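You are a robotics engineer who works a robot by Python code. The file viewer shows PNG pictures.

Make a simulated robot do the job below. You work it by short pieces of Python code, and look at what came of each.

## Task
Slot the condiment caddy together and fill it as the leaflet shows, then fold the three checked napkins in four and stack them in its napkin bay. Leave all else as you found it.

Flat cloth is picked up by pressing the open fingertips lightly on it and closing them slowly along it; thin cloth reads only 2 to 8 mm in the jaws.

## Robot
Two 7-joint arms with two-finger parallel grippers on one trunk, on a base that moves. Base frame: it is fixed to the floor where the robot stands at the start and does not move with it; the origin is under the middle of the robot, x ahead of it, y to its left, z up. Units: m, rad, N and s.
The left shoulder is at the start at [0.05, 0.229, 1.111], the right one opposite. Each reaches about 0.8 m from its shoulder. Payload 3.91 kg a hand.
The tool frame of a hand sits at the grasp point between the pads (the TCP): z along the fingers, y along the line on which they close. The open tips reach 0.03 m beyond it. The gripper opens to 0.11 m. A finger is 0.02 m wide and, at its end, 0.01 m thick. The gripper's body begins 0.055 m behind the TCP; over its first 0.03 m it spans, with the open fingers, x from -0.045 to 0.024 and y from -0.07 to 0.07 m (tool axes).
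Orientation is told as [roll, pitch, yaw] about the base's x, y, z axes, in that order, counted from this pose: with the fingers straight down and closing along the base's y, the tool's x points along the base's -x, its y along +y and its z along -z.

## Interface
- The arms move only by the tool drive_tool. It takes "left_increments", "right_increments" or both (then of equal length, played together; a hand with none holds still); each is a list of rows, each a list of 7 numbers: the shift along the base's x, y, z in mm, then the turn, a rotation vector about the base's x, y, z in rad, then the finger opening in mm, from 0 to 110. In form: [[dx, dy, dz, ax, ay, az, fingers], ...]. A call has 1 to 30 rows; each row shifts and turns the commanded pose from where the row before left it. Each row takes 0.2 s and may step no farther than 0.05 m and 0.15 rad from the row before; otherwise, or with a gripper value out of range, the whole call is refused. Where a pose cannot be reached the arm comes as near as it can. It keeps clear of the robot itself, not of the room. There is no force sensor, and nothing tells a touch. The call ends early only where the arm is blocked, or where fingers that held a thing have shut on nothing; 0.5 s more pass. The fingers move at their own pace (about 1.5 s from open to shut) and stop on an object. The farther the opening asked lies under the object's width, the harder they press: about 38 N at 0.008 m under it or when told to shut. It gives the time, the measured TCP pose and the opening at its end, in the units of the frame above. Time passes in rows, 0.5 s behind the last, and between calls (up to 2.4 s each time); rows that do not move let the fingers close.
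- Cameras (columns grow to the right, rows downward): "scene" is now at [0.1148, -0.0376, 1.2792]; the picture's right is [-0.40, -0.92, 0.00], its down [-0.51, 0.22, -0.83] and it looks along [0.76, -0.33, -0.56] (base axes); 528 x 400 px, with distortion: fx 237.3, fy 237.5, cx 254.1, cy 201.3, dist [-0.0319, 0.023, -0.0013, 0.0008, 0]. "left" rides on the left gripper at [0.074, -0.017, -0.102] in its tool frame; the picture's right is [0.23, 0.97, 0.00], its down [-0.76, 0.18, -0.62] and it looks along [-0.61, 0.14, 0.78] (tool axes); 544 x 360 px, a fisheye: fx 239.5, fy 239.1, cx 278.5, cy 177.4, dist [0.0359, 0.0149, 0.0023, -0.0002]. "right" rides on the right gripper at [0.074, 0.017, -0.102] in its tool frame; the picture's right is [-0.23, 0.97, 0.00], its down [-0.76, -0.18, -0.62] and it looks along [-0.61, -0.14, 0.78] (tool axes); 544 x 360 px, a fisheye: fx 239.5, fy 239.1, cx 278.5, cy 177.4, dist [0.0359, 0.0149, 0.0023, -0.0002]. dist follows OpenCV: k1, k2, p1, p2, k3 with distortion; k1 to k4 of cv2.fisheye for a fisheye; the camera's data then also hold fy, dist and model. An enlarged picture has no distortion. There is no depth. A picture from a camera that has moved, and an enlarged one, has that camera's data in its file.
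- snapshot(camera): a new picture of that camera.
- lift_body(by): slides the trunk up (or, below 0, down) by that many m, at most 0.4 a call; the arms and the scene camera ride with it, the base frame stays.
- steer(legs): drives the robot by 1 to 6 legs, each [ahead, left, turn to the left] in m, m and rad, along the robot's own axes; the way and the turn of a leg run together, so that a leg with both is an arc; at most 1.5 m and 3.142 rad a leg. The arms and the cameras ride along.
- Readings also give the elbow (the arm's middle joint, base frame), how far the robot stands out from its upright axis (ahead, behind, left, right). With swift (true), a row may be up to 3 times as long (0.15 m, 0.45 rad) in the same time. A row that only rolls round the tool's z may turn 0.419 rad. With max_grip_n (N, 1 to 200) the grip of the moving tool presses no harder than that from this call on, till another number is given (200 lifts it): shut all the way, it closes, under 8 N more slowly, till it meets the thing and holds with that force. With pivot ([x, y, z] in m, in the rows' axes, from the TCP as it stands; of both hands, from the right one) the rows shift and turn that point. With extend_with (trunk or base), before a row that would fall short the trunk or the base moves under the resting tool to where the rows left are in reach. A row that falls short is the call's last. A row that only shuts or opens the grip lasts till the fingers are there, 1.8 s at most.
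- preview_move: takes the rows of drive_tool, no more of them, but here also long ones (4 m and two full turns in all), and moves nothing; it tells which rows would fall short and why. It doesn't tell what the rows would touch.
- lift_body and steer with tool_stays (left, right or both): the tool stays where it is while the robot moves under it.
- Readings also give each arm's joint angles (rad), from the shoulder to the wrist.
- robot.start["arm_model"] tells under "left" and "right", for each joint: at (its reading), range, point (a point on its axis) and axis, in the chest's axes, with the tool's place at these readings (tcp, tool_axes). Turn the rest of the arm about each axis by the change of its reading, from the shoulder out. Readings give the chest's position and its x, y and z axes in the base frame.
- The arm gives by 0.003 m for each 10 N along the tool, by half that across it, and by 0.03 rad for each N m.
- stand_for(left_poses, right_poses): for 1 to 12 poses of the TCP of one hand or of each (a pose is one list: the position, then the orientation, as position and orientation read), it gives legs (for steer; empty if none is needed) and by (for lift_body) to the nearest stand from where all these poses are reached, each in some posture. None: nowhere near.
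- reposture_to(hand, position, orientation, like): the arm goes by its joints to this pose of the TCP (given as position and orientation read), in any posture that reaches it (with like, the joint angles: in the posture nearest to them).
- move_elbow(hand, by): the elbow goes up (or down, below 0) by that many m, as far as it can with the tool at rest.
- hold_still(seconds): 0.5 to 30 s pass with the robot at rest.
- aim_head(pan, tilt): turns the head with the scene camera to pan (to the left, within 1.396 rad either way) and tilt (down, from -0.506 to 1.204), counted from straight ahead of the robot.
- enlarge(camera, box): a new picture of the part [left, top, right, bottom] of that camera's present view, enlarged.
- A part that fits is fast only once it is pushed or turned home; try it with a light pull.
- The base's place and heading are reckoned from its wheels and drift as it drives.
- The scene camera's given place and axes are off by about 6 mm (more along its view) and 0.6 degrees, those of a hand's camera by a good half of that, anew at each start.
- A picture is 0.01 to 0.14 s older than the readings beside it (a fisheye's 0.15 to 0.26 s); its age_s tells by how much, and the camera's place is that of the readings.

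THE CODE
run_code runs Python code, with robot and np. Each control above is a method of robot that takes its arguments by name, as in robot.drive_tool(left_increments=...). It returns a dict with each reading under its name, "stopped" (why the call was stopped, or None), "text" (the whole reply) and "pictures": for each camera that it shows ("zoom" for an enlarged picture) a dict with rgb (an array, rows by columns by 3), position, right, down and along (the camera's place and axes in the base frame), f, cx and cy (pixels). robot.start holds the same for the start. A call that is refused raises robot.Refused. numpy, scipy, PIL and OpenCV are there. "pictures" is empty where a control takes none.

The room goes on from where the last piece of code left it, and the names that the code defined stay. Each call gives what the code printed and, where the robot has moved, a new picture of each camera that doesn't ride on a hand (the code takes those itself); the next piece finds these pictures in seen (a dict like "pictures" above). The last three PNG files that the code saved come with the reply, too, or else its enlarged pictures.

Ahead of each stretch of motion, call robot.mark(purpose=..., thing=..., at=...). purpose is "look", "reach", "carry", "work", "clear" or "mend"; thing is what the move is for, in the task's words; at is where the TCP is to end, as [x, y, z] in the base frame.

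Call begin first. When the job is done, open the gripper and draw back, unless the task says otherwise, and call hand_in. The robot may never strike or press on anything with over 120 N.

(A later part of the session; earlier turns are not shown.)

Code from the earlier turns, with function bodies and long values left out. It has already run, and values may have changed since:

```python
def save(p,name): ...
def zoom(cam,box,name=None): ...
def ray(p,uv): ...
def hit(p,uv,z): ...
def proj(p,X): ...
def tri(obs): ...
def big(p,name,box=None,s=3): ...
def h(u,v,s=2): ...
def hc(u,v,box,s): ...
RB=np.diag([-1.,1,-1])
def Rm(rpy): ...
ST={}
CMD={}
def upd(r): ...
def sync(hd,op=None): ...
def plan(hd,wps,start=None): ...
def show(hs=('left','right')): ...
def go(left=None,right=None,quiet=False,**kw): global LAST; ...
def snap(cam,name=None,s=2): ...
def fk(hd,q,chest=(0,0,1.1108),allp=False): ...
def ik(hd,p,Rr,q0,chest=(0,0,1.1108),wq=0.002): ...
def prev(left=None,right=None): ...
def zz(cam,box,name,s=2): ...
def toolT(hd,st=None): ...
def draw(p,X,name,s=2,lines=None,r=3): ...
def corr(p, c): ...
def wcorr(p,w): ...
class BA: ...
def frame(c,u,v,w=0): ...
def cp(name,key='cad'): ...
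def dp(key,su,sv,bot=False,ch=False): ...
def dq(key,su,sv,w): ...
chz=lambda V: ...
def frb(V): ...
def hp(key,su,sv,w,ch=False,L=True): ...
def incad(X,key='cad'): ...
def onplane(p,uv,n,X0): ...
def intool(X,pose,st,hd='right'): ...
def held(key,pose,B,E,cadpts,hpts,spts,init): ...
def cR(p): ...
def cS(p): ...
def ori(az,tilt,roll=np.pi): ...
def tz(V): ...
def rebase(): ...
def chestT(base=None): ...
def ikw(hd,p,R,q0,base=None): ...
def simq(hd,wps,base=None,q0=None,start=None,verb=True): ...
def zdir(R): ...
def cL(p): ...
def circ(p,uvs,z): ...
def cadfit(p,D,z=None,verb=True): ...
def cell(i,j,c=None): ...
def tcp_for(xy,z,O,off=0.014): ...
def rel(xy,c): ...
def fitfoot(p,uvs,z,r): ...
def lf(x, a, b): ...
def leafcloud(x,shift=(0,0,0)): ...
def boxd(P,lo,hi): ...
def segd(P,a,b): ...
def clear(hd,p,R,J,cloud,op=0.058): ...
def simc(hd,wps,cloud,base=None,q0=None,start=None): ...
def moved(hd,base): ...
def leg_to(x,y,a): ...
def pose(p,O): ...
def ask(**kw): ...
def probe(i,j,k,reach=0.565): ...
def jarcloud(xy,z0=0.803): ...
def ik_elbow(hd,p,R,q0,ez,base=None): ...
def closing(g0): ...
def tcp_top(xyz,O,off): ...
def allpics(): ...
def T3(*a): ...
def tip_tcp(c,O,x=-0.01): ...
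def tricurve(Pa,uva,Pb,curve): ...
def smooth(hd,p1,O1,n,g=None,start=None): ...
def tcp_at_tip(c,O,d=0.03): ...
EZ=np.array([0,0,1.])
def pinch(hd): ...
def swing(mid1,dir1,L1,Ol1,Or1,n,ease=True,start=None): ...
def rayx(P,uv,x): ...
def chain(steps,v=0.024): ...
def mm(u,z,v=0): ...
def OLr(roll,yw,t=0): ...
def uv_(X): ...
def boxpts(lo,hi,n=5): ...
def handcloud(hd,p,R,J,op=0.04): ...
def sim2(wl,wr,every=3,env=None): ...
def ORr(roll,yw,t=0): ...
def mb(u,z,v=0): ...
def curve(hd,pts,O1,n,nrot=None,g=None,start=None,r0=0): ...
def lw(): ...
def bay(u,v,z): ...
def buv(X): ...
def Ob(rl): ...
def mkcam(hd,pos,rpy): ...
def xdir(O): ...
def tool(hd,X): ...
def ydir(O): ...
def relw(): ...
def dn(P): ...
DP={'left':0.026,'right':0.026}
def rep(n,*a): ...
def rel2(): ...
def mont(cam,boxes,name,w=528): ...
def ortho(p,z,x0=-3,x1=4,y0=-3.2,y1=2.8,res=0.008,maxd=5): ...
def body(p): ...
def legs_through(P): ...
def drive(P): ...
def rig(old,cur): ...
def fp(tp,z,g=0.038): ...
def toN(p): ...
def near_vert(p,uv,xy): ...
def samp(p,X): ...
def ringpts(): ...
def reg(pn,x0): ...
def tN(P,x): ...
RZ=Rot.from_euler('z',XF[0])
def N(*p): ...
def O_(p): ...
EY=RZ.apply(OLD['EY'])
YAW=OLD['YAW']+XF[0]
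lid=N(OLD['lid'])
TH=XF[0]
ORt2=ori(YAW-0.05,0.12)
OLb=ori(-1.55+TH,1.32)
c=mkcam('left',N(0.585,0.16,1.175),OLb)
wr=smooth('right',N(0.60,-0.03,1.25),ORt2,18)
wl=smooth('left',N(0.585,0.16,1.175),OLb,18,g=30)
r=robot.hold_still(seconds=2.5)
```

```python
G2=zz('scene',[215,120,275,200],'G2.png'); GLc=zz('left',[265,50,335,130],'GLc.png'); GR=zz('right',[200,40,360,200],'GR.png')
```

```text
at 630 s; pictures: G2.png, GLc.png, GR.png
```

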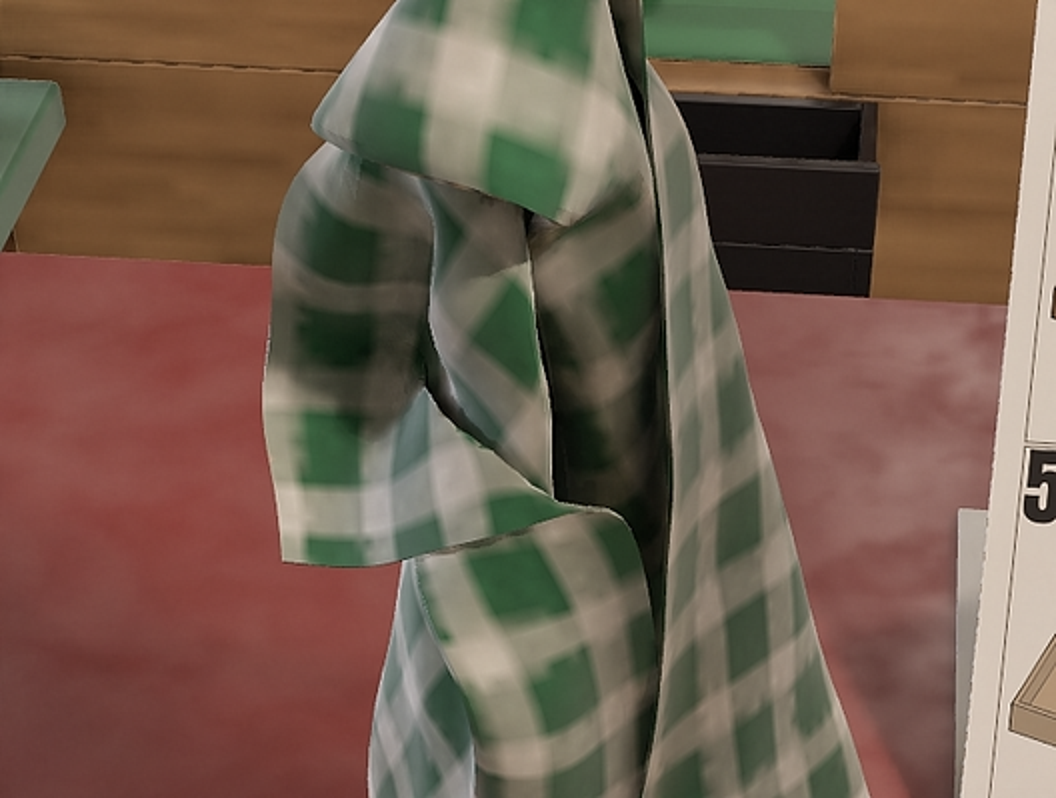

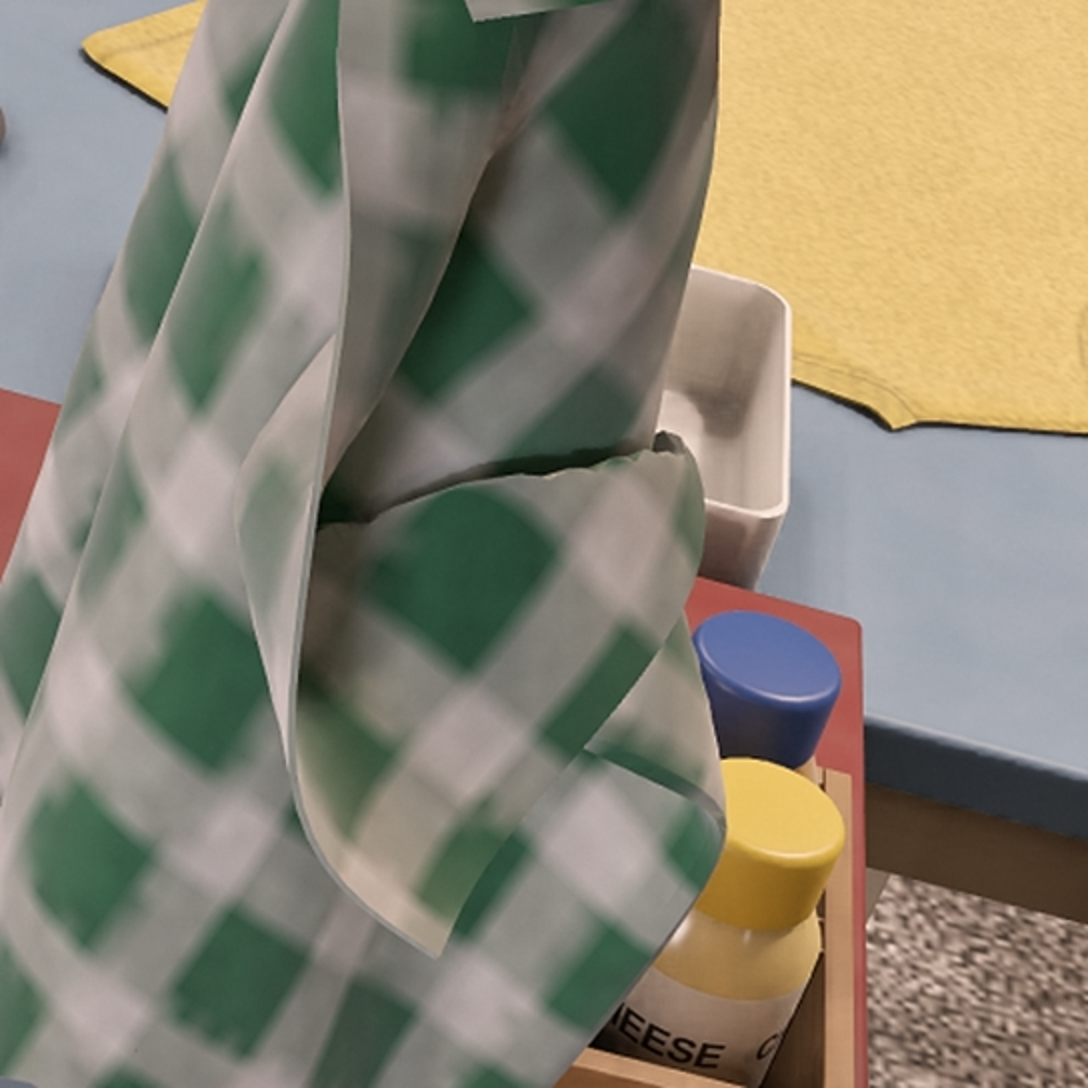

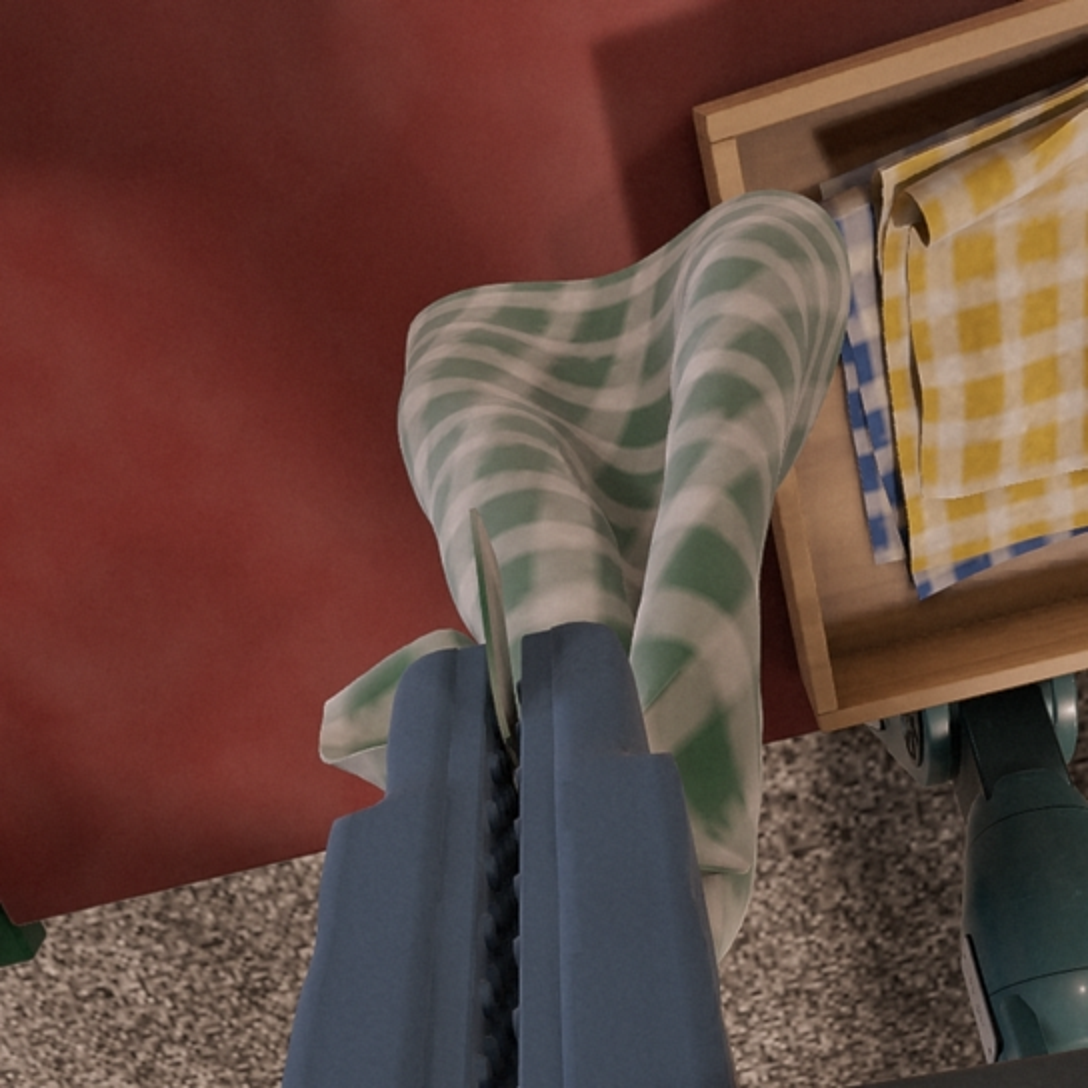

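```python
a=cS(G2); b=cL(GLc)
Bk,e=T3((a,(281,562)),(b,(440,957))); print('B',O_(Bk),e)
cAB=[(440,957),(380,925),(325,870),(298,800),(297,680),(315,520),(338,340),(348,220),(338,50)]
cBC=[(440,957),(470,890),(520,820),(585,750),(680,610),(705,500),(690,450)]
FP=[Bk]
for uv in [(275,490),(263,400),(270,320),(280,220)]:
    X,e,q=tricurve(a,uv,b,cAB); print('AB',O_(X),e,q.round()); FP.append(X)
for uv in [(365,567),(450,550),(520,528),(590,512)]:
    X,e,q=tricurve(a,uv,b,cBC); print('BC',O_(X),e,q.round()); FP.append(X)
for u1,u2 in [((320,445),(345,770)),((375,510),(420,820)),((450,470),(480,735)),((425,385),(320,530)),((312,125),(475,20))]:
    X,e=T3((a,u1),(b,u2)); print('in',O_(X),e); FP.append(X)
print(O_(pinch('right')))
```

```text
B [0.5616 0.014  1.1003] [0.0008, 0.0008]
AB [0.5724 0.0161 1.1073] [0.0, 0.0] [350. 895.]
AB [0.5805 0.0179 1.1211] [0.0, 0.0] [298. 765.]
AB [0.5832 0.0154 1.1361] [0.0, 0.0] [307. 593.]
AB [0.5854 0.0121 1.1546] [0.0, 0.0] [335. 362.]
BC [ 0.5579 -0.0011  1.1015] [0.0, 0.0] [487. 867.]
BC [ 0.5472 -0.0176  1.1143] [0.0, 0.0] [629. 686.]
BC [ 0.5431 -0.03    1.1225] [0.0, 0.0] [692. 555.]
BC [ 0.5437 -0.0417  1.1256] [0.0, 0.0] [694. 465.]
in [0.5753 0.0077 1.115 ] [0.0002, 0.0002]
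in [ 0.5666 -0.0016  1.1061] [0.0014, 0.0014]
in [ 0.564  -0.0136  1.1129] [0.0053, 0.0053]
in [ 0.581  -0.0117  1.1254] [0.0009, 0.0009]
in [0.5798 0.0034 1.1772] [0.0016, 0.0016]
[ 0.6031 -0.0304  1.2242]
at 630 s; pictures: none, as the robot has not moved
```

```python
FP=np.array(FP)
def intool(p,O,X): return ((np.array(X)-p)@(O.as_matrix()@RB))
for az,tl,dr in [(-1.62,1.3,0.0),(-1.62,1.3,0.45),(-1.62,1.3,-0.45),(-1.7,1.35,-0.5)]:
    O=ori(az+TH,tl,np.pi+dr); print(az,tl,dr,'x',RZ.inv().apply(xdir(O)).round(2),'y',RZ.inv().apply(ydir(O)).round(2))
    Q=intool(Bk,O,FP); print((Q*1000).round().astype(int).tolist())
```

```text
-1.62 1.3 0.0 x [-0.01 -0.27  0.96] y [-1.    0.05 -0.  ]
[[0, 0, 0], [6, -11, -4], [19, -19, -10], [34, -22, -12], [53, -24, -14], [5, 3, 14], [22, 13, 27], [33, 16, 37], [39, 15, 48], [16, -14, 1], [10, -6, 13], [19, -4, 23], [31, -21, 17], [77, -19, -11]]
-1.62 1.3 0.45 x [ 0.42 -0.26  0.87] y [-0.91 -0.07  0.42]
[[0, 0, 0], [10, -7, -4], [25, -9, -10], [40, -5, -12], [58, 1, -14], [3, 5, 14], [14, 21, 27], [23, 29, 37], [29, 31, 48], [20, -6, 1], [11, -1, 13], [19, 5, 23], [37, -5, 17], [77, 16, -11]]
-1.62 1.3 -0.45 x [-0.45 -0.22  0.87] y [-0.89  0.16 -0.42]
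[[0, 0, 0], [1, -12, -4], [9, -25, -10], [21, -34, -12], [37, -44, -14], [6, 0, 14], [25, 2, 27], [37, 0, 37], [42, -4, 48], [8, -19, 1], [6, -9, 13], [16, -12, 23], [19, -32, 17], [61, -50, -11]]
-1.7 1.35 -0.5 x [-0.5  -0.13  0.86] y [-0.86  0.22 -0.47]
[[0, 0, 0], [0, -12, -5], [8, -25, -11], [20, -35, -12], [35, -46, -13], [5, -1, 15], [23, -1, 29], [34, -4, 40], [38, -9, 51], [6, -20, 1], [4, -10, 13], [13, -14, 24], [15, -34, 17], [58, -54, -9]]
at 630 s; pictures: none, as the robot has not moved
```

```python
OG=ori(-1.80+TH,1.33,np.pi+0.42); T=OG.as_matrix()@RB
PG=Bk-T@np.array([-0.009,-0.002,0.008]); print(O_(PG)); print((intool(PG,OG,FP)*1000).round().astype(int).tolist())
wl=smooth('left',PG-zdir(OG)*0.045,OG,9,g=34)
sim2(wl+[dict(p=PG,n=3)],[dict(n=1)],2)
print(robot.preview_move(left_increments=plan('left',wl+[dict(p=PG,n=3)])[0])['text'][:500])
```

```text
[0.5646 0.019  1.111 ]
[[-9, -2, 8], [0, -9, 2], [15, -11, -5], [30, -7, -7], [48, -2, -8], [-5, 0, 23], [8, 13, 38], [18, 19, 48], [24, 18, 59], [11, -9, 7], [3, -6, 20], [11, -2, 30], [28, -13, 22], [69, 11, -4]]
2 L [0.523 0.278 1.169] [ 1.8  1.3 -1.9  1.7 -0.2  1.1 -1.5] R [0.513 0.099 1.25 ] [ 2.3 -0.1 -1.9  1.1 -0.9  1.5  1.1] err 0.0 hh 0.139 fing Lenv 0.066 wrist Renv 0.344 body
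4 L [0.516 0.25  1.153] [ 1.8  1.2 -1.9  1.7 -0.1  1.1 -1.5] R [0.513 0.099 1.25 ] [ 2.3 -0.1 -1.9  1.1 -0.9  1.5  1.1] err 0.0 hh 0.120 fing Lenv 0.050 wrist Renv 0.344 body
6 L [0.507 0.217 1.135] [ 1.8  1.1 -2.   1.7 -0.1  1.1 -1.4] R [0.513 0.099 1.25 ] [ 2.3 -0.1 -1.9  1.1 -0.9  1.5  1.1] err 0.0 hh 0.108 fing Lenv 0.041 wrist Renv 0.344 body
8 L [0.502 0.196 1.123] [ 1.7  1.  -2.   1.7 -0.1  1.1 -1.3] R [0.513 0.099 1.25 ] [ 2.3 -0.1 -1.9  1.1 -0.9  1.5  1.1] err 0.0 hh 0.100 cam Lenv 0.042 wrist Renv 0.344 body
10 L [0.496 0.18  1.118] [ 1.7  1.  -2.   1.7 -0.1  1.  -1.3] R [0.513 0.099 1.25 ] [ 2.3 -0.1 -1.9  1.1 -0.9  1.5  1.1] err 0.0 hh 0.091 cam Lenv 0.045 wrist Renv 0.344 body
12 L [0.485 0.153 1.111] [ 1.7  0.9 -2.   1.7 -0.   0.9 -1.4] R [0.513 0.099 1.25 ] [ 2.3 -0.1 -1.9  1.1 -0.9  1.5  1.1] err 0.0 hh 0.079 cam Lenv 0.065 wrist Renv 0.344 body
every row is in reach
at 630 s; pictures: scene
```

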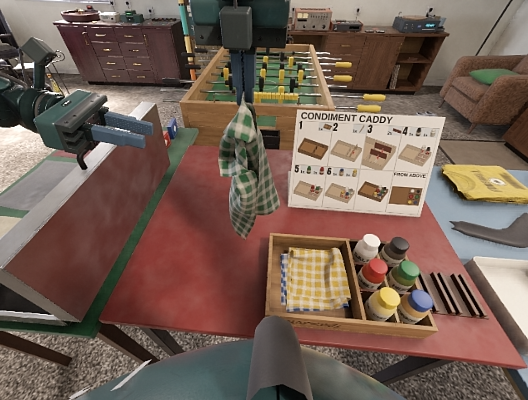

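```python
robot.mark(purpose='reach',thing='green checked napkin',at=list(map(float,PG)))
go(wl)
G3=zz('scene',[190,110,290,210],'G3.png'); GLc=zz('left',[220,70,360,210],'GLc.png')
def armclear(hd,cloud=None):
    p,R,g=CMD[hd]; q,e,J=ikw(hd,p,R,np.array(ST[hd+'_joint angles'])); return clear(hd,p,R,J,lid if cloud is None else cloud,g/1000)
print(armclear('left'))
```

```text
left [0.5005 0.1935 1.1219] [1.021 1.089 2.274] open 0.0336 q [1.742, 0.997, -1.988, 1.651, -0.054, 1.054, -1.337] elb [0.3609, 0.568, 1.249]
t 632.4 base [0.0305, 0.1533, -0.223] chest [0.0292, 0.1517, 1.2263]
(np.float64(0.04538932606900691), 'wrist')
at 632 s; pictures: scene, G3.png, GLc.png
```

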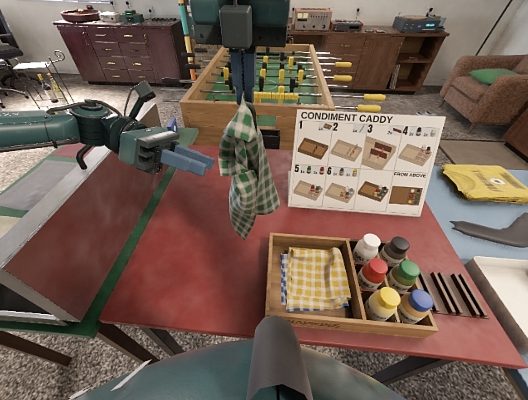

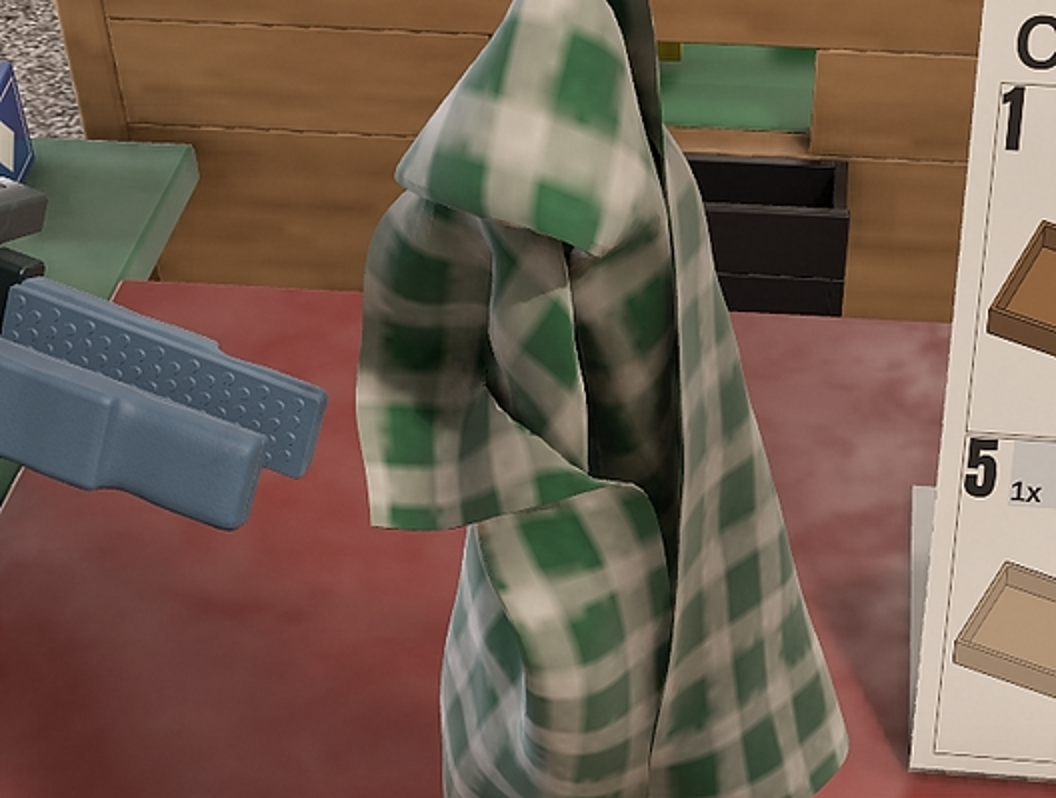

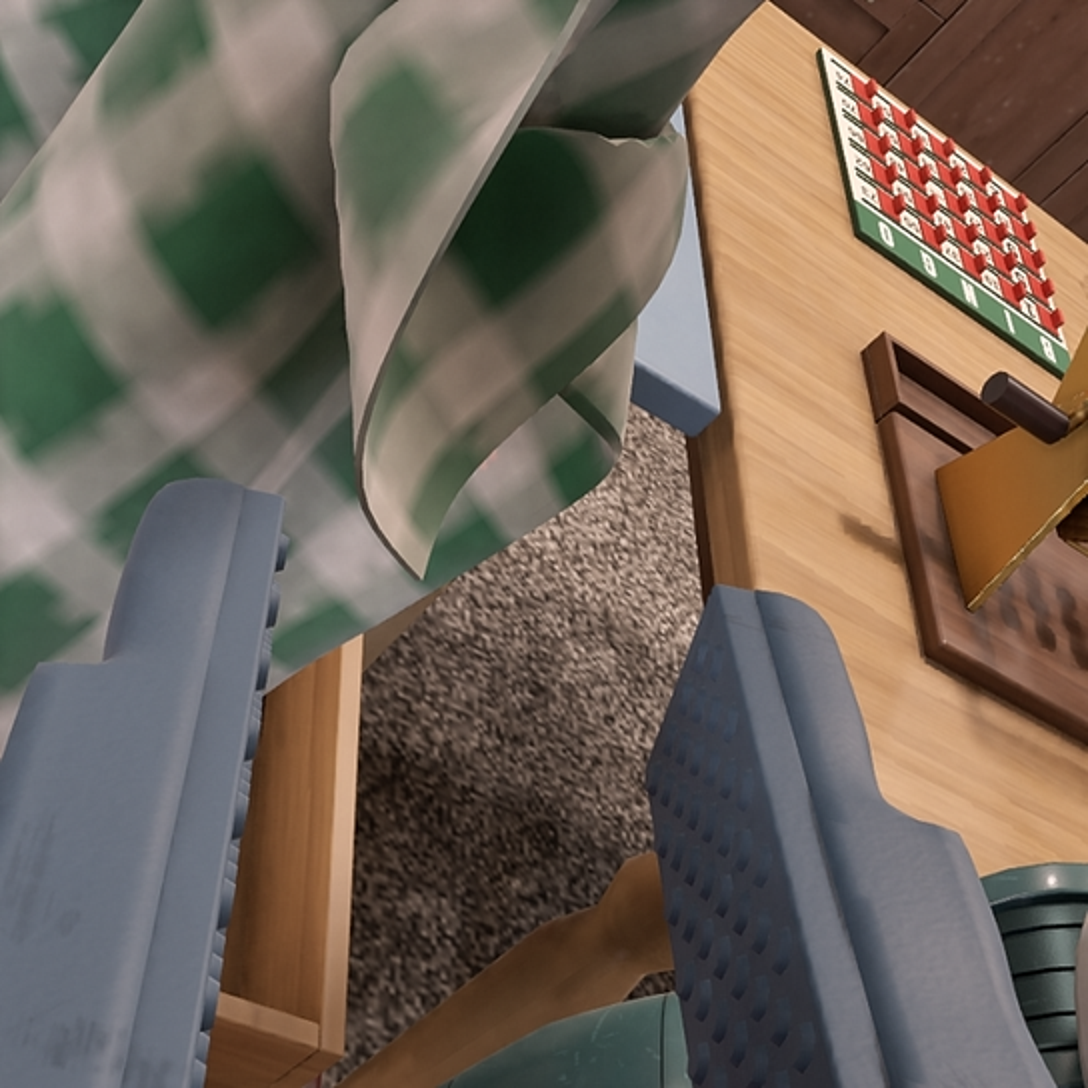

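```python
B2,e=T3((cS(G3),(372,526)),(cL(GLc),(422,579))); print(O_(B2),e,tool('left',B2))
# fingertip corners: far finger inner top corner, near finger inner top corner
for u1,u2 in [((326,392),(282,497)),((264,435),(715,587))]:
    X,e=T3((cS(G3),u1),(cL(GLc),u2)); print(tool('left',X),e)
```

```text
[0.5611 0.0137 1.1006] [0.0005, 0.0005] [-0.0086 -0.0021  0.0533]
[ 0.0106 -0.0174  0.0311] [0.0015, 0.0015]
[0.0094 0.0187 0.0297] [0.0002, 0.0002]
at 632 s; pictures: none, as the robot has not moved
```

```python
PG2=PG-ydir(OG)*0.001
go(smooth('left',PG2,OG,5)+[dict(g=24,n=1),dict(g=14,n=1),dict(g=0,n=1)])
G4=zz('scene',[190,90,300,230],'G4.png'); GLc=zz('left',[220,70,360,210],'GLc.png')
```

```text
left [0.4852 0.1524 1.1106] [1.019 1.089 2.271] open 0.0017 q [1.721, 0.922, -1.997, 1.705, -0.023, 0.925, -1.365] elb [0.3763, 0.55, 1.2479]
t 635.1 base [0.0305, 0.1533, -0.223] chest [0.0292, 0.1517, 1.2261]
at 636 s; pictures: scene, G4.png, GLc.png
```

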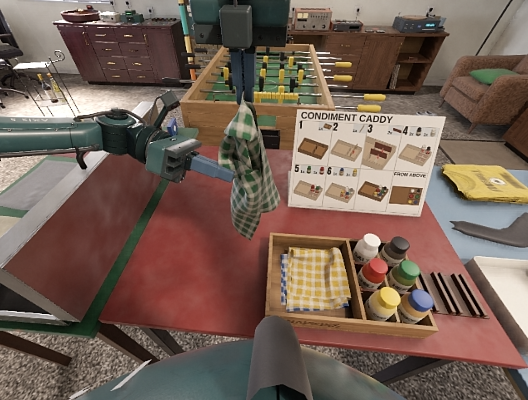

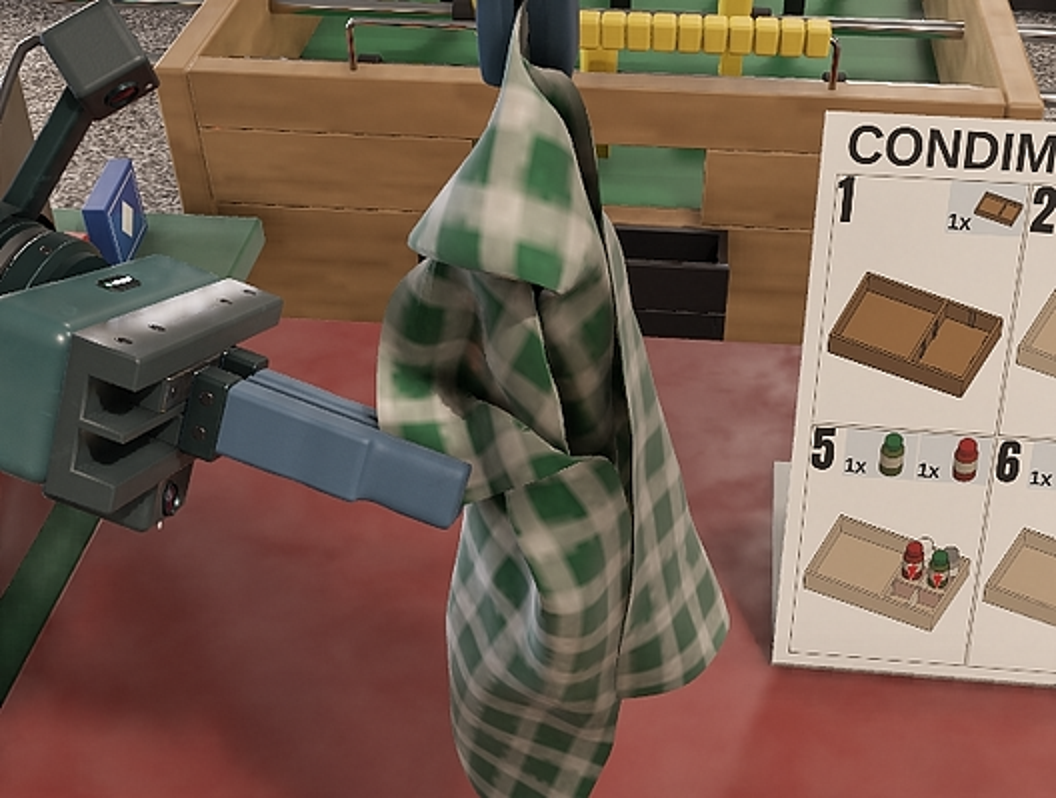

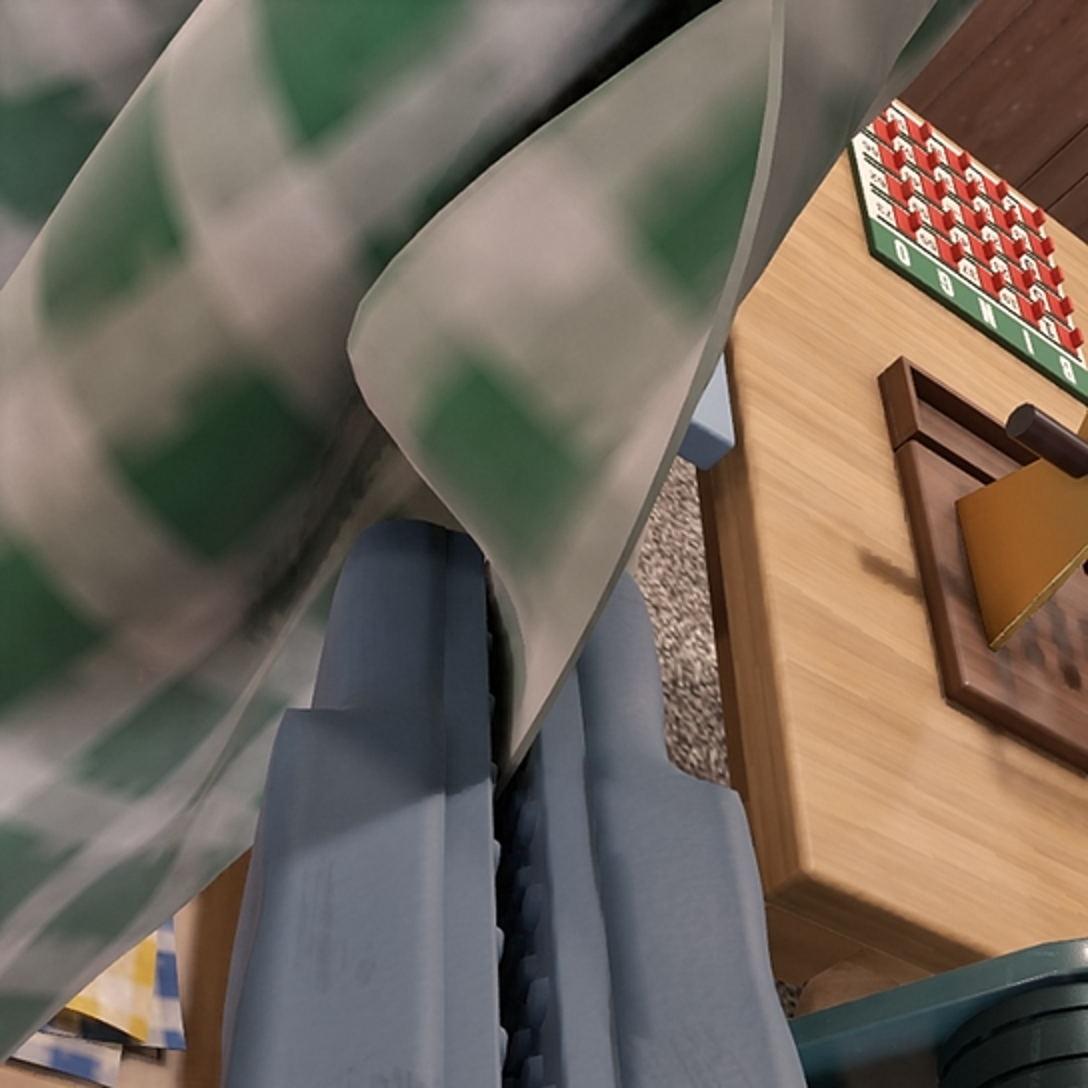

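```python
DP['left']=0.019; DP['right']=0.022
a_=N(0.56,0.155,1.205); b_=N(0.60,-0.045,1.222); print(np.linalg.norm(a_-b_))
OL1=ori(-np.pi/2+YAW+0.1,0.35); OR1=ori(-1.0+TH,0.0)
wl,wr=swing((a_+b_)/2,a_-b_,np.linalg.norm(a_-b_),OL1,OR1,13)
sim2(wl,wr,3)
print(robot.preview_move(left_increments=plan('left',wl)[0],right_increments=plan('right',wr)[0])['text'][:500])
```

```text
0.20466802388257913
3 L [0.487 0.18  1.122] [ 1.9  1.  -2.1  1.7 -0.2  1.  -1.2] R [0.516 0.095 1.258] [ 2.3 -0.1 -1.9  1.  -0.9  1.6  1.2] err 0.0 hh 0.067 cam Lenv 0.077 wrist Renv 0.345 body
6 L [0.489 0.222 1.146] [ 2.1  1.  -2.2  1.8 -0.4  1.  -1. ] R [0.517 0.088 1.264] [ 2.3 -0.1 -2.   1.  -0.8  1.6  1.4] err 0.0 hh 0.058 cam Lenv 0.099 wrist Renv 0.350 body
9 L [0.494 0.263 1.182] [ 2.4  1.  -2.3  1.8 -0.6  1.2 -0.9] R [0.516 0.083 1.258] [ 2.3 -0.1 -2.   1.  -0.8  1.6  1.6] err 0.0 hh 0.058 cam Lenv 0.147 box Renv 0.358 body
12 L [0.5   0.29  1.215] [ 2.5  1.  -2.3  1.8 -0.8  1.3 -0.8] R [0.512 0.083 1.247] [ 2.3 -0.1 -2.   1.  -0.7  1.6  1.8] err 0.0 hh 0.072 cam Lenv 0.164 box Renv 0.359 upper
13 L [0.501 0.294 1.223] [ 2.5  0.9 -2.3  1.8 -0.8  1.4 -0.8] R [0.511 0.084 1.244] [ 2.3 -0.1 -2.   1.  -0.7  1.6  1.8] err 0.0 hh 0.081 cam Lenv 0.188 box Renv 0.358 fing
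every row is in reach
at 638 s; pictures: scene
```

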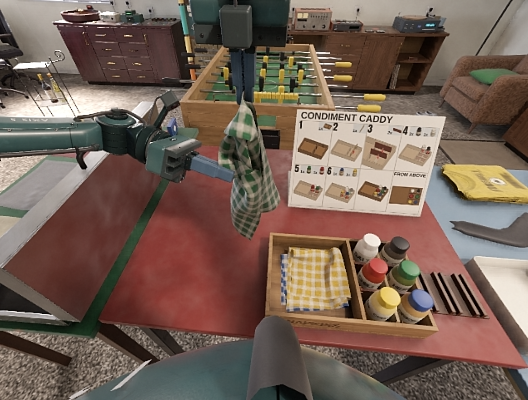

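```python
robot.mark(purpose='work',thing='green checked napkin',at=list(map(float,wl[-1]['p'])))
go(wl,wr)
G5=zz('scene',[110,60,310,260],'G5.png'); GL=snap('left','GL.png')
```

```text
left [0.4996 0.2948 1.2237] [0.001 0.349 1.461] open 0.0017 q [2.419, 0.997, -2.107, 1.77, -0.866, 1.443, -0.78] elb [0.3091, 0.5811, 1.358]
right [0.5114 0.0849 1.2434] [0.002 0.004 2.   ] open 0.002 q [2.274, -0.077, -2.058, 1.018, -0.712, 1.571, 1.831] elb [0.2722, -0.0951, 1.419]
t 641.0 base [0.0304, 0.1533, -0.223] chest [0.0292, 0.1516, 1.2274]
at 641 s; pictures: scene, G5.png, GL.png
```

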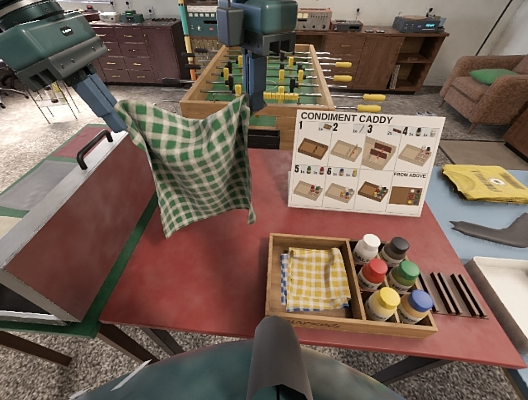

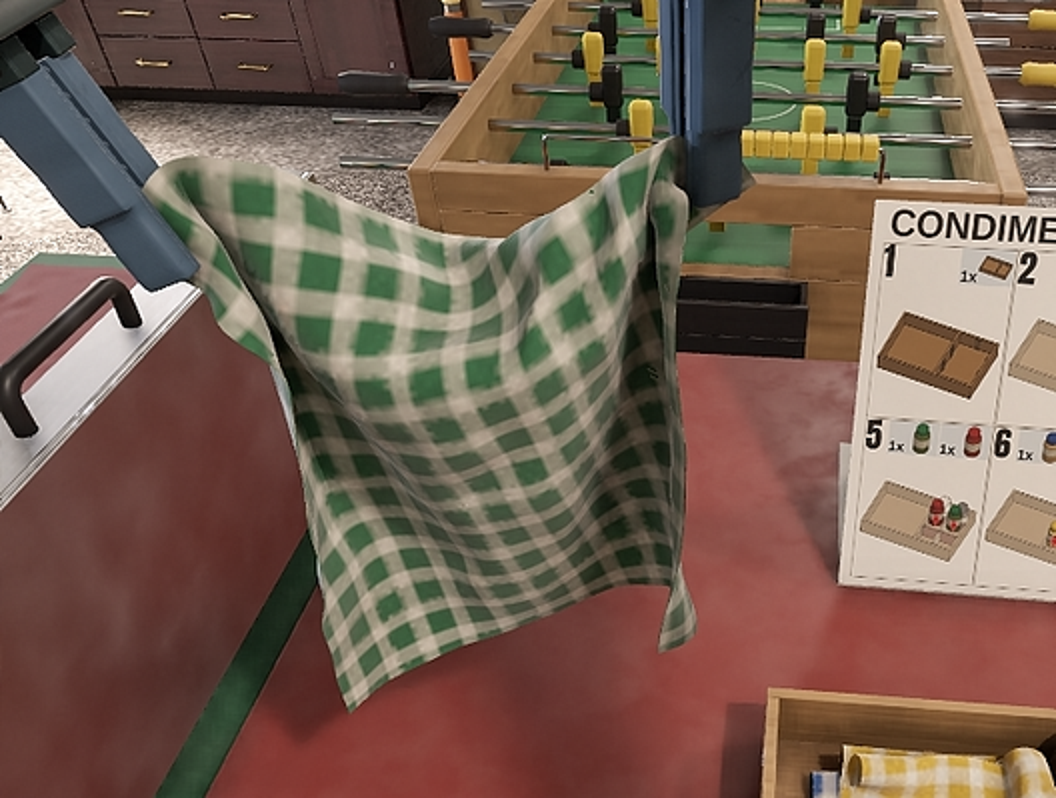

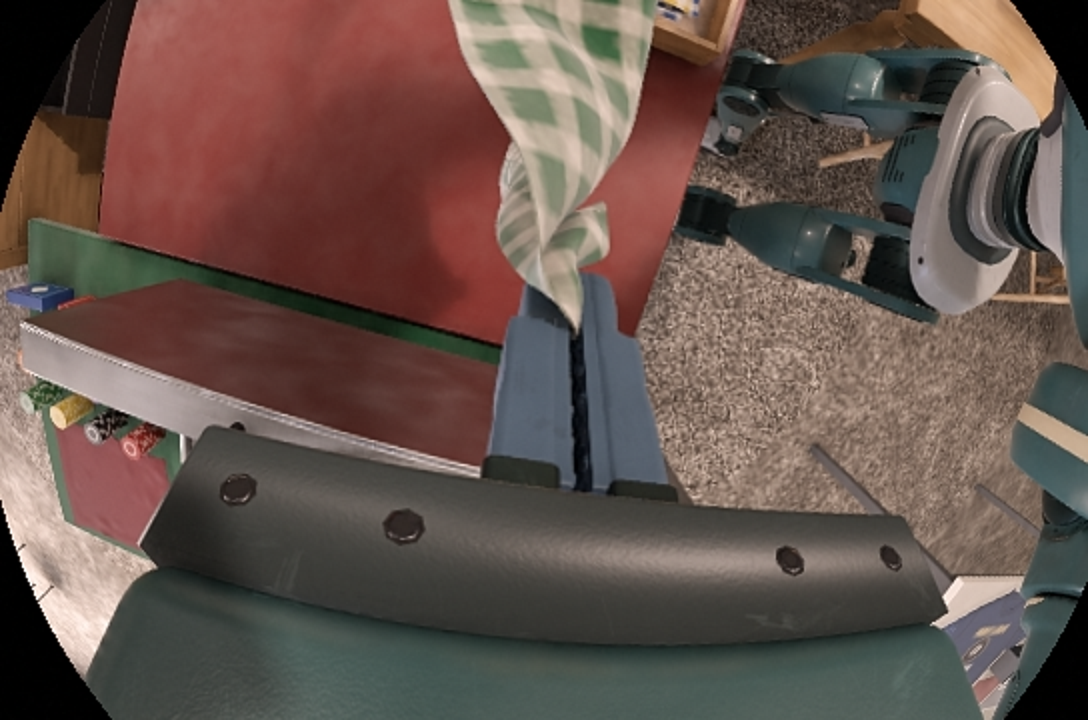

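```python
G6=zz('scene',[215,75,275,135],'G6.png'); G7=zz('scene',[100,80,160,150],'G7.png'); GR=zz('right',[190,70,350,230],'GR.png')
```

```text
at 643 s; pictures: G6.png, G7.png, GR.png
```

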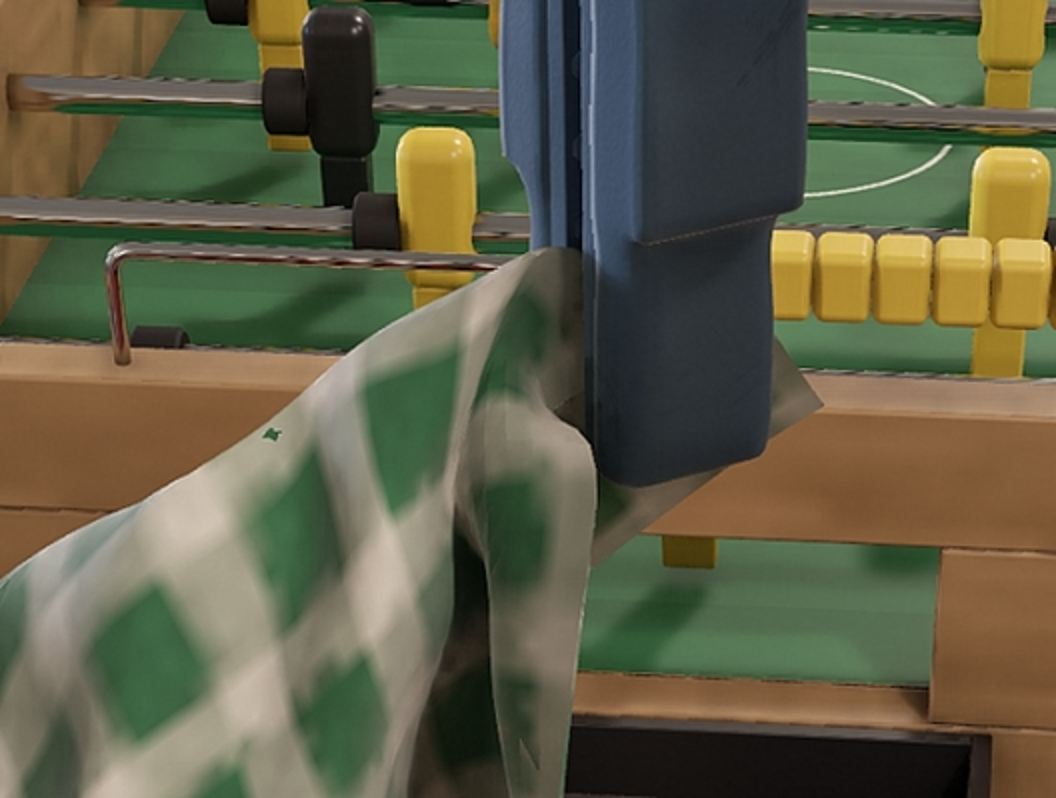

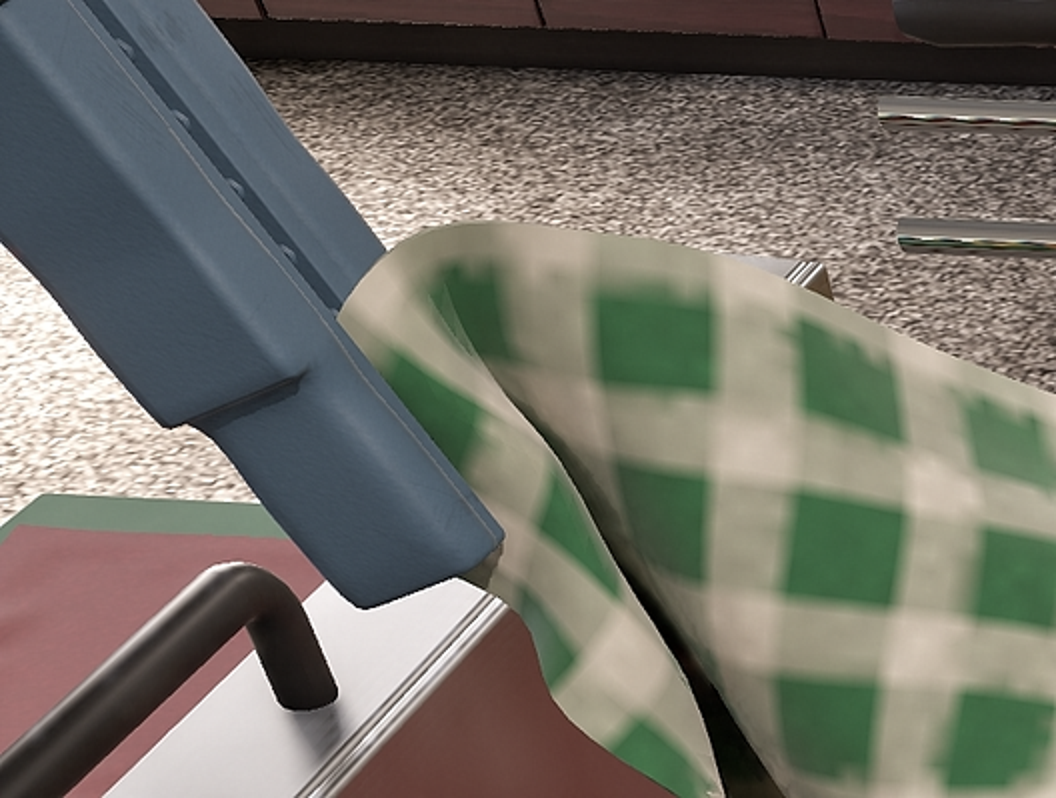

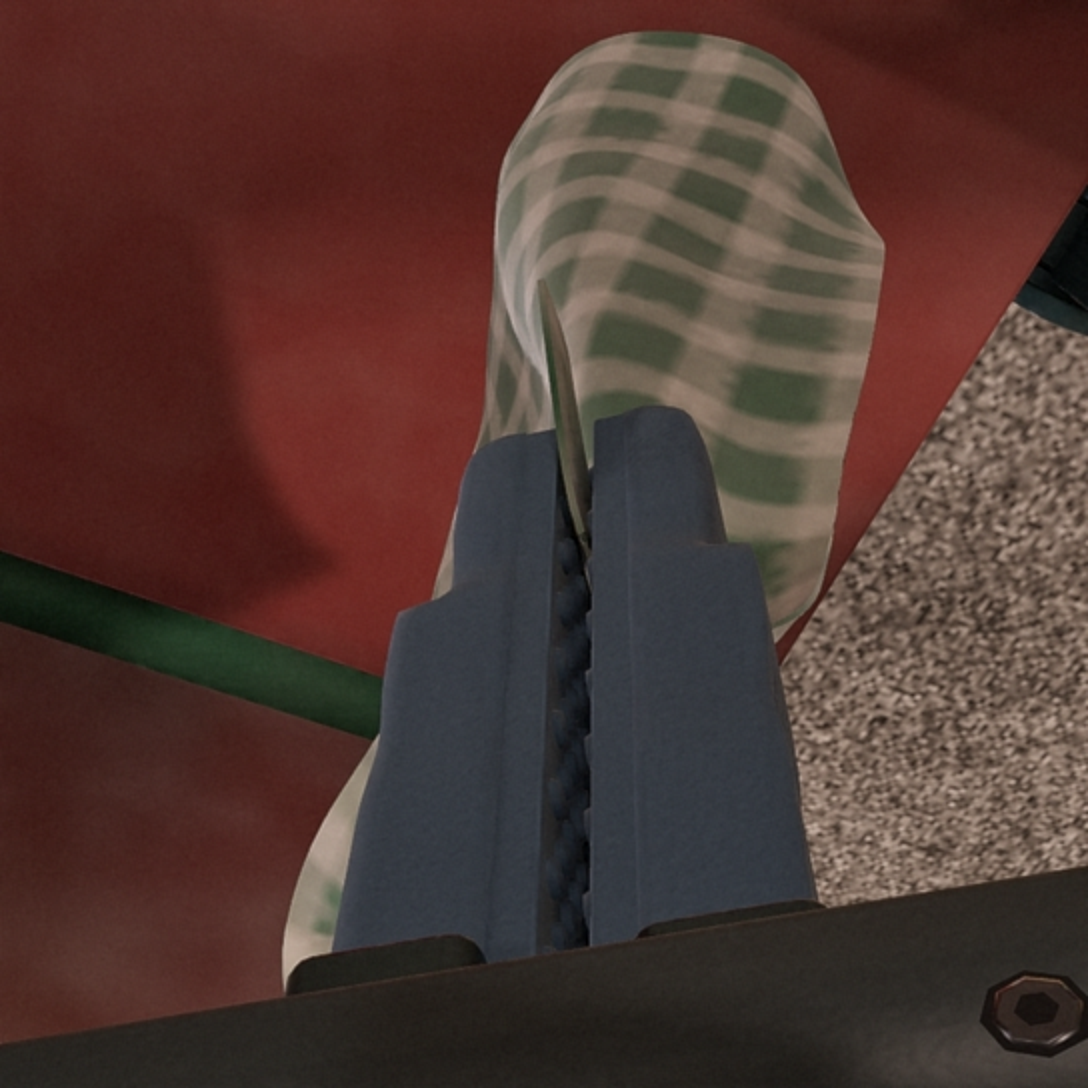

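```python
a_=N(0.60,0.075,1.255); b_=N(0.60,-0.10,1.12); print(np.linalg.norm(a_-b_))
OL1=ori(-np.pi/2+YAW,-0.2); OR1=ori(-0.9+TH,-0.35)
wl,wr=swing((a_+b_)/2,a_-b_,np.linalg.norm(a_-b_),OL1,OR1,9)
pe,Oe=wr[-1]['p'],wr[-1]['o']
ORp=ori(1.6+TH,1.1); Pp=N(0.585,-0.125,1.085)
w2=[dict(g=24,n=1),dict(d=-EY*0.02+EZ*0.012,n=1)]
w3=curve('right',[N(0.59,-0.19,1.15),Pp],ORp,21,21,26,start=[pe-EY*0.02+EZ*0.012,Oe,24])
print(max(np.linalg.norm(r_[3:6]) for r_ in plan('right',wr+w2+w3)[0]))
sim2(wl,wr+w2+w3,3)
```

```text
0.2210203610530033
0.12690758782678788
3 L [0.509 0.273 1.239] [ 2.4  0.8 -2.1  1.7 -0.9  1.5 -0.8] R [0.51  0.06  1.214] [ 2.2  0.  -2.1  1.1 -0.7  1.5  1.8] err 0.0 hh 0.080 cam Lenv 0.192 fing Renv 0.331 fing
6 L [0.52  0.233 1.26 ] [ 2.4  0.6 -2.1  1.5 -0.9  1.6 -0.8] R [0.508 0.035 1.17 ] [ 2.1  0.2 -2.1  1.2 -0.7  1.4  1.7] err 0.0 hh 0.062 cam Lenv 0.218 fing Renv 0.286 fing
9 L [0.528 0.199 1.274] [ 2.4  0.4 -2.1  1.4 -0.9  1.7 -0.8] R [0.507 0.023 1.141] [ 2.   0.2 -2.   1.2 -0.7  1.4  1.6] err 0.0 hh 0.045 cam Lenv 0.239 upper Renv 0.257 fing
12 L [0.528 0.199 1.274] [ 2.4  0.4 -2.1  1.4 -0.9  1.7 -0.8] R [ 0.501 -0.003  1.153] [ 2.1  0.3 -2.   1.3 -0.7  1.4  1.5] err 0.0 hh 0.045 cam Lenv 0.242 upper Renv 0.257 fing
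15 L [0.528 0.199 1.274] [ 2.4  0.4 -2.1  1.4 -0.9  1.7 -0.8] R [ 0.492 -0.028  1.152] [ 2.1  0.5 -2.   1.5 -0.9  1.2  1.2] err 0.0 hh 0.079 cam Lenv 0.242 upper Renv 0.246 fing
18 L [0.528 0.199 1.274] [ 2.4  0.4 -2.1  1.4 -0.9  1.7 -0.8] R [ 0.483 -0.051  1.151] [ 2.1  0.7 -1.9  1.7 -1.   1.1  0.9] err 0.0 hh 0.099 cam Lenv 0.242 upper Renv 0.235 fing
21 L [0.528 0.199 1.274] [ 2.4  0.4 -2.1  1.4 -0.9  1.7 -0.8] R [ 0.481 -0.058  1.149] [ 2.   0.8 -1.9  1.8 -1.   1.   0.6] err 0.0 hh 0.135 cam Lenv 0.242 upper Renv 0.230 fing
24 L [0.528 0.199 1.274] [ 2.4  0.4 -2.1  1.4 -0.9  1.7 -0.8] R [ 0.481 -0.05   1.136] [ 1.8  0.9 -1.8  1.8 -1.   0.9  0.1] err 0.0 hh 0.149 cam Lenv 0.242 upper Renv 0.225 body
27 L [0.528 0.199 1.274] [ 2.4  0.4 -2.1  1.4 -0.9  1.7 -0.8] R [ 0.482 -0.031  1.115] [ 1.6  0.9 -1.6  1.8 -0.9  0.8 -0.4] err 0.0 hh 0.154 cam Lenv 0.242 upper Renv 0.211 body
30 L [0.528 0.199 1.274] [ 2.4  0.4 -2.1  1.4 -0.9  1.7 -0.8] R [ 0.484 -0.007  1.095] [ 1.4  0.8 -1.5  1.7 -0.8  0.8 -0.8] err 0.0 hh 0.151 cam Lenv 0.242 upper Renv 0.195 box
32 L [0.528 0.199 1.274] [ 2.4  0.4 -2.1  1.4 -0.9  1.7 -0.8] R [0.485 0.007 1.085] [ 1.3  0.7 -1.4  1.6 -0.8  0.9 -1.2] err 0.0 hh 0.152 cam Lenv 0.242 upper Renv 0.191 box
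at 643 s; pictures: none, as the robot has not moved
```

```python
print(robot.preview_move(left_increments=plan('left',wl)[0],right_increments=plan('right',wr)[0])['text'][:300])
robot.mark(purpose='work',thing='green checked napkin',at=list(map(float,wl[-1]['p'])))
go(wl,wr+w2)
print(robot.preview_move(right_increments=plan('right',w3)[0])['text'][:300])
robot.mark(purpose='reach',thing='green checked napkin',at=list(map(float,Pp)))
go(None,w3)
G5=zz('scene',[120,60,300,280],'G5.png'); GR=snap('right','GR.png'); GL=snap('left','GL.png')
```

```text
every row is in reach
left [0.5264 0.1992 1.2734] [ 0.004 -0.201  1.361] open 0.0017 q [2.403, 0.363, -2.108, 1.374, -0.93, 1.737, -0.77] elb [0.35, 0.411, 1.4401]
right [0.5037 0.0035 1.1526] [ 0.002 -0.353  2.096] open 0.024 q [2.056, 0.269, -2.053, 1.239, -0.66, 1.419, 1.588] elb [0.2801, -0.2061, 1.3621]
t 646.2 base [0.0304, 0.1532, -0.223] chest [0.029, 0.1517, 1.2282]
every row is in reach
right [0.4862 0.0074 1.0845] [ 0.012  1.099 -1.67 ] open 0.027 q [1.346, 0.745, -1.431, 1.621, -0.773, 0.908, -1.176] elb [0.2151, -0.325, 1.1759]
t 650.8 base [0.0305, 0.1533, -0.223] chest [0.0296, 0.1516, 1.2271]
at 652 s; pictures: scene, G5.png, GR.png, GL.png
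```

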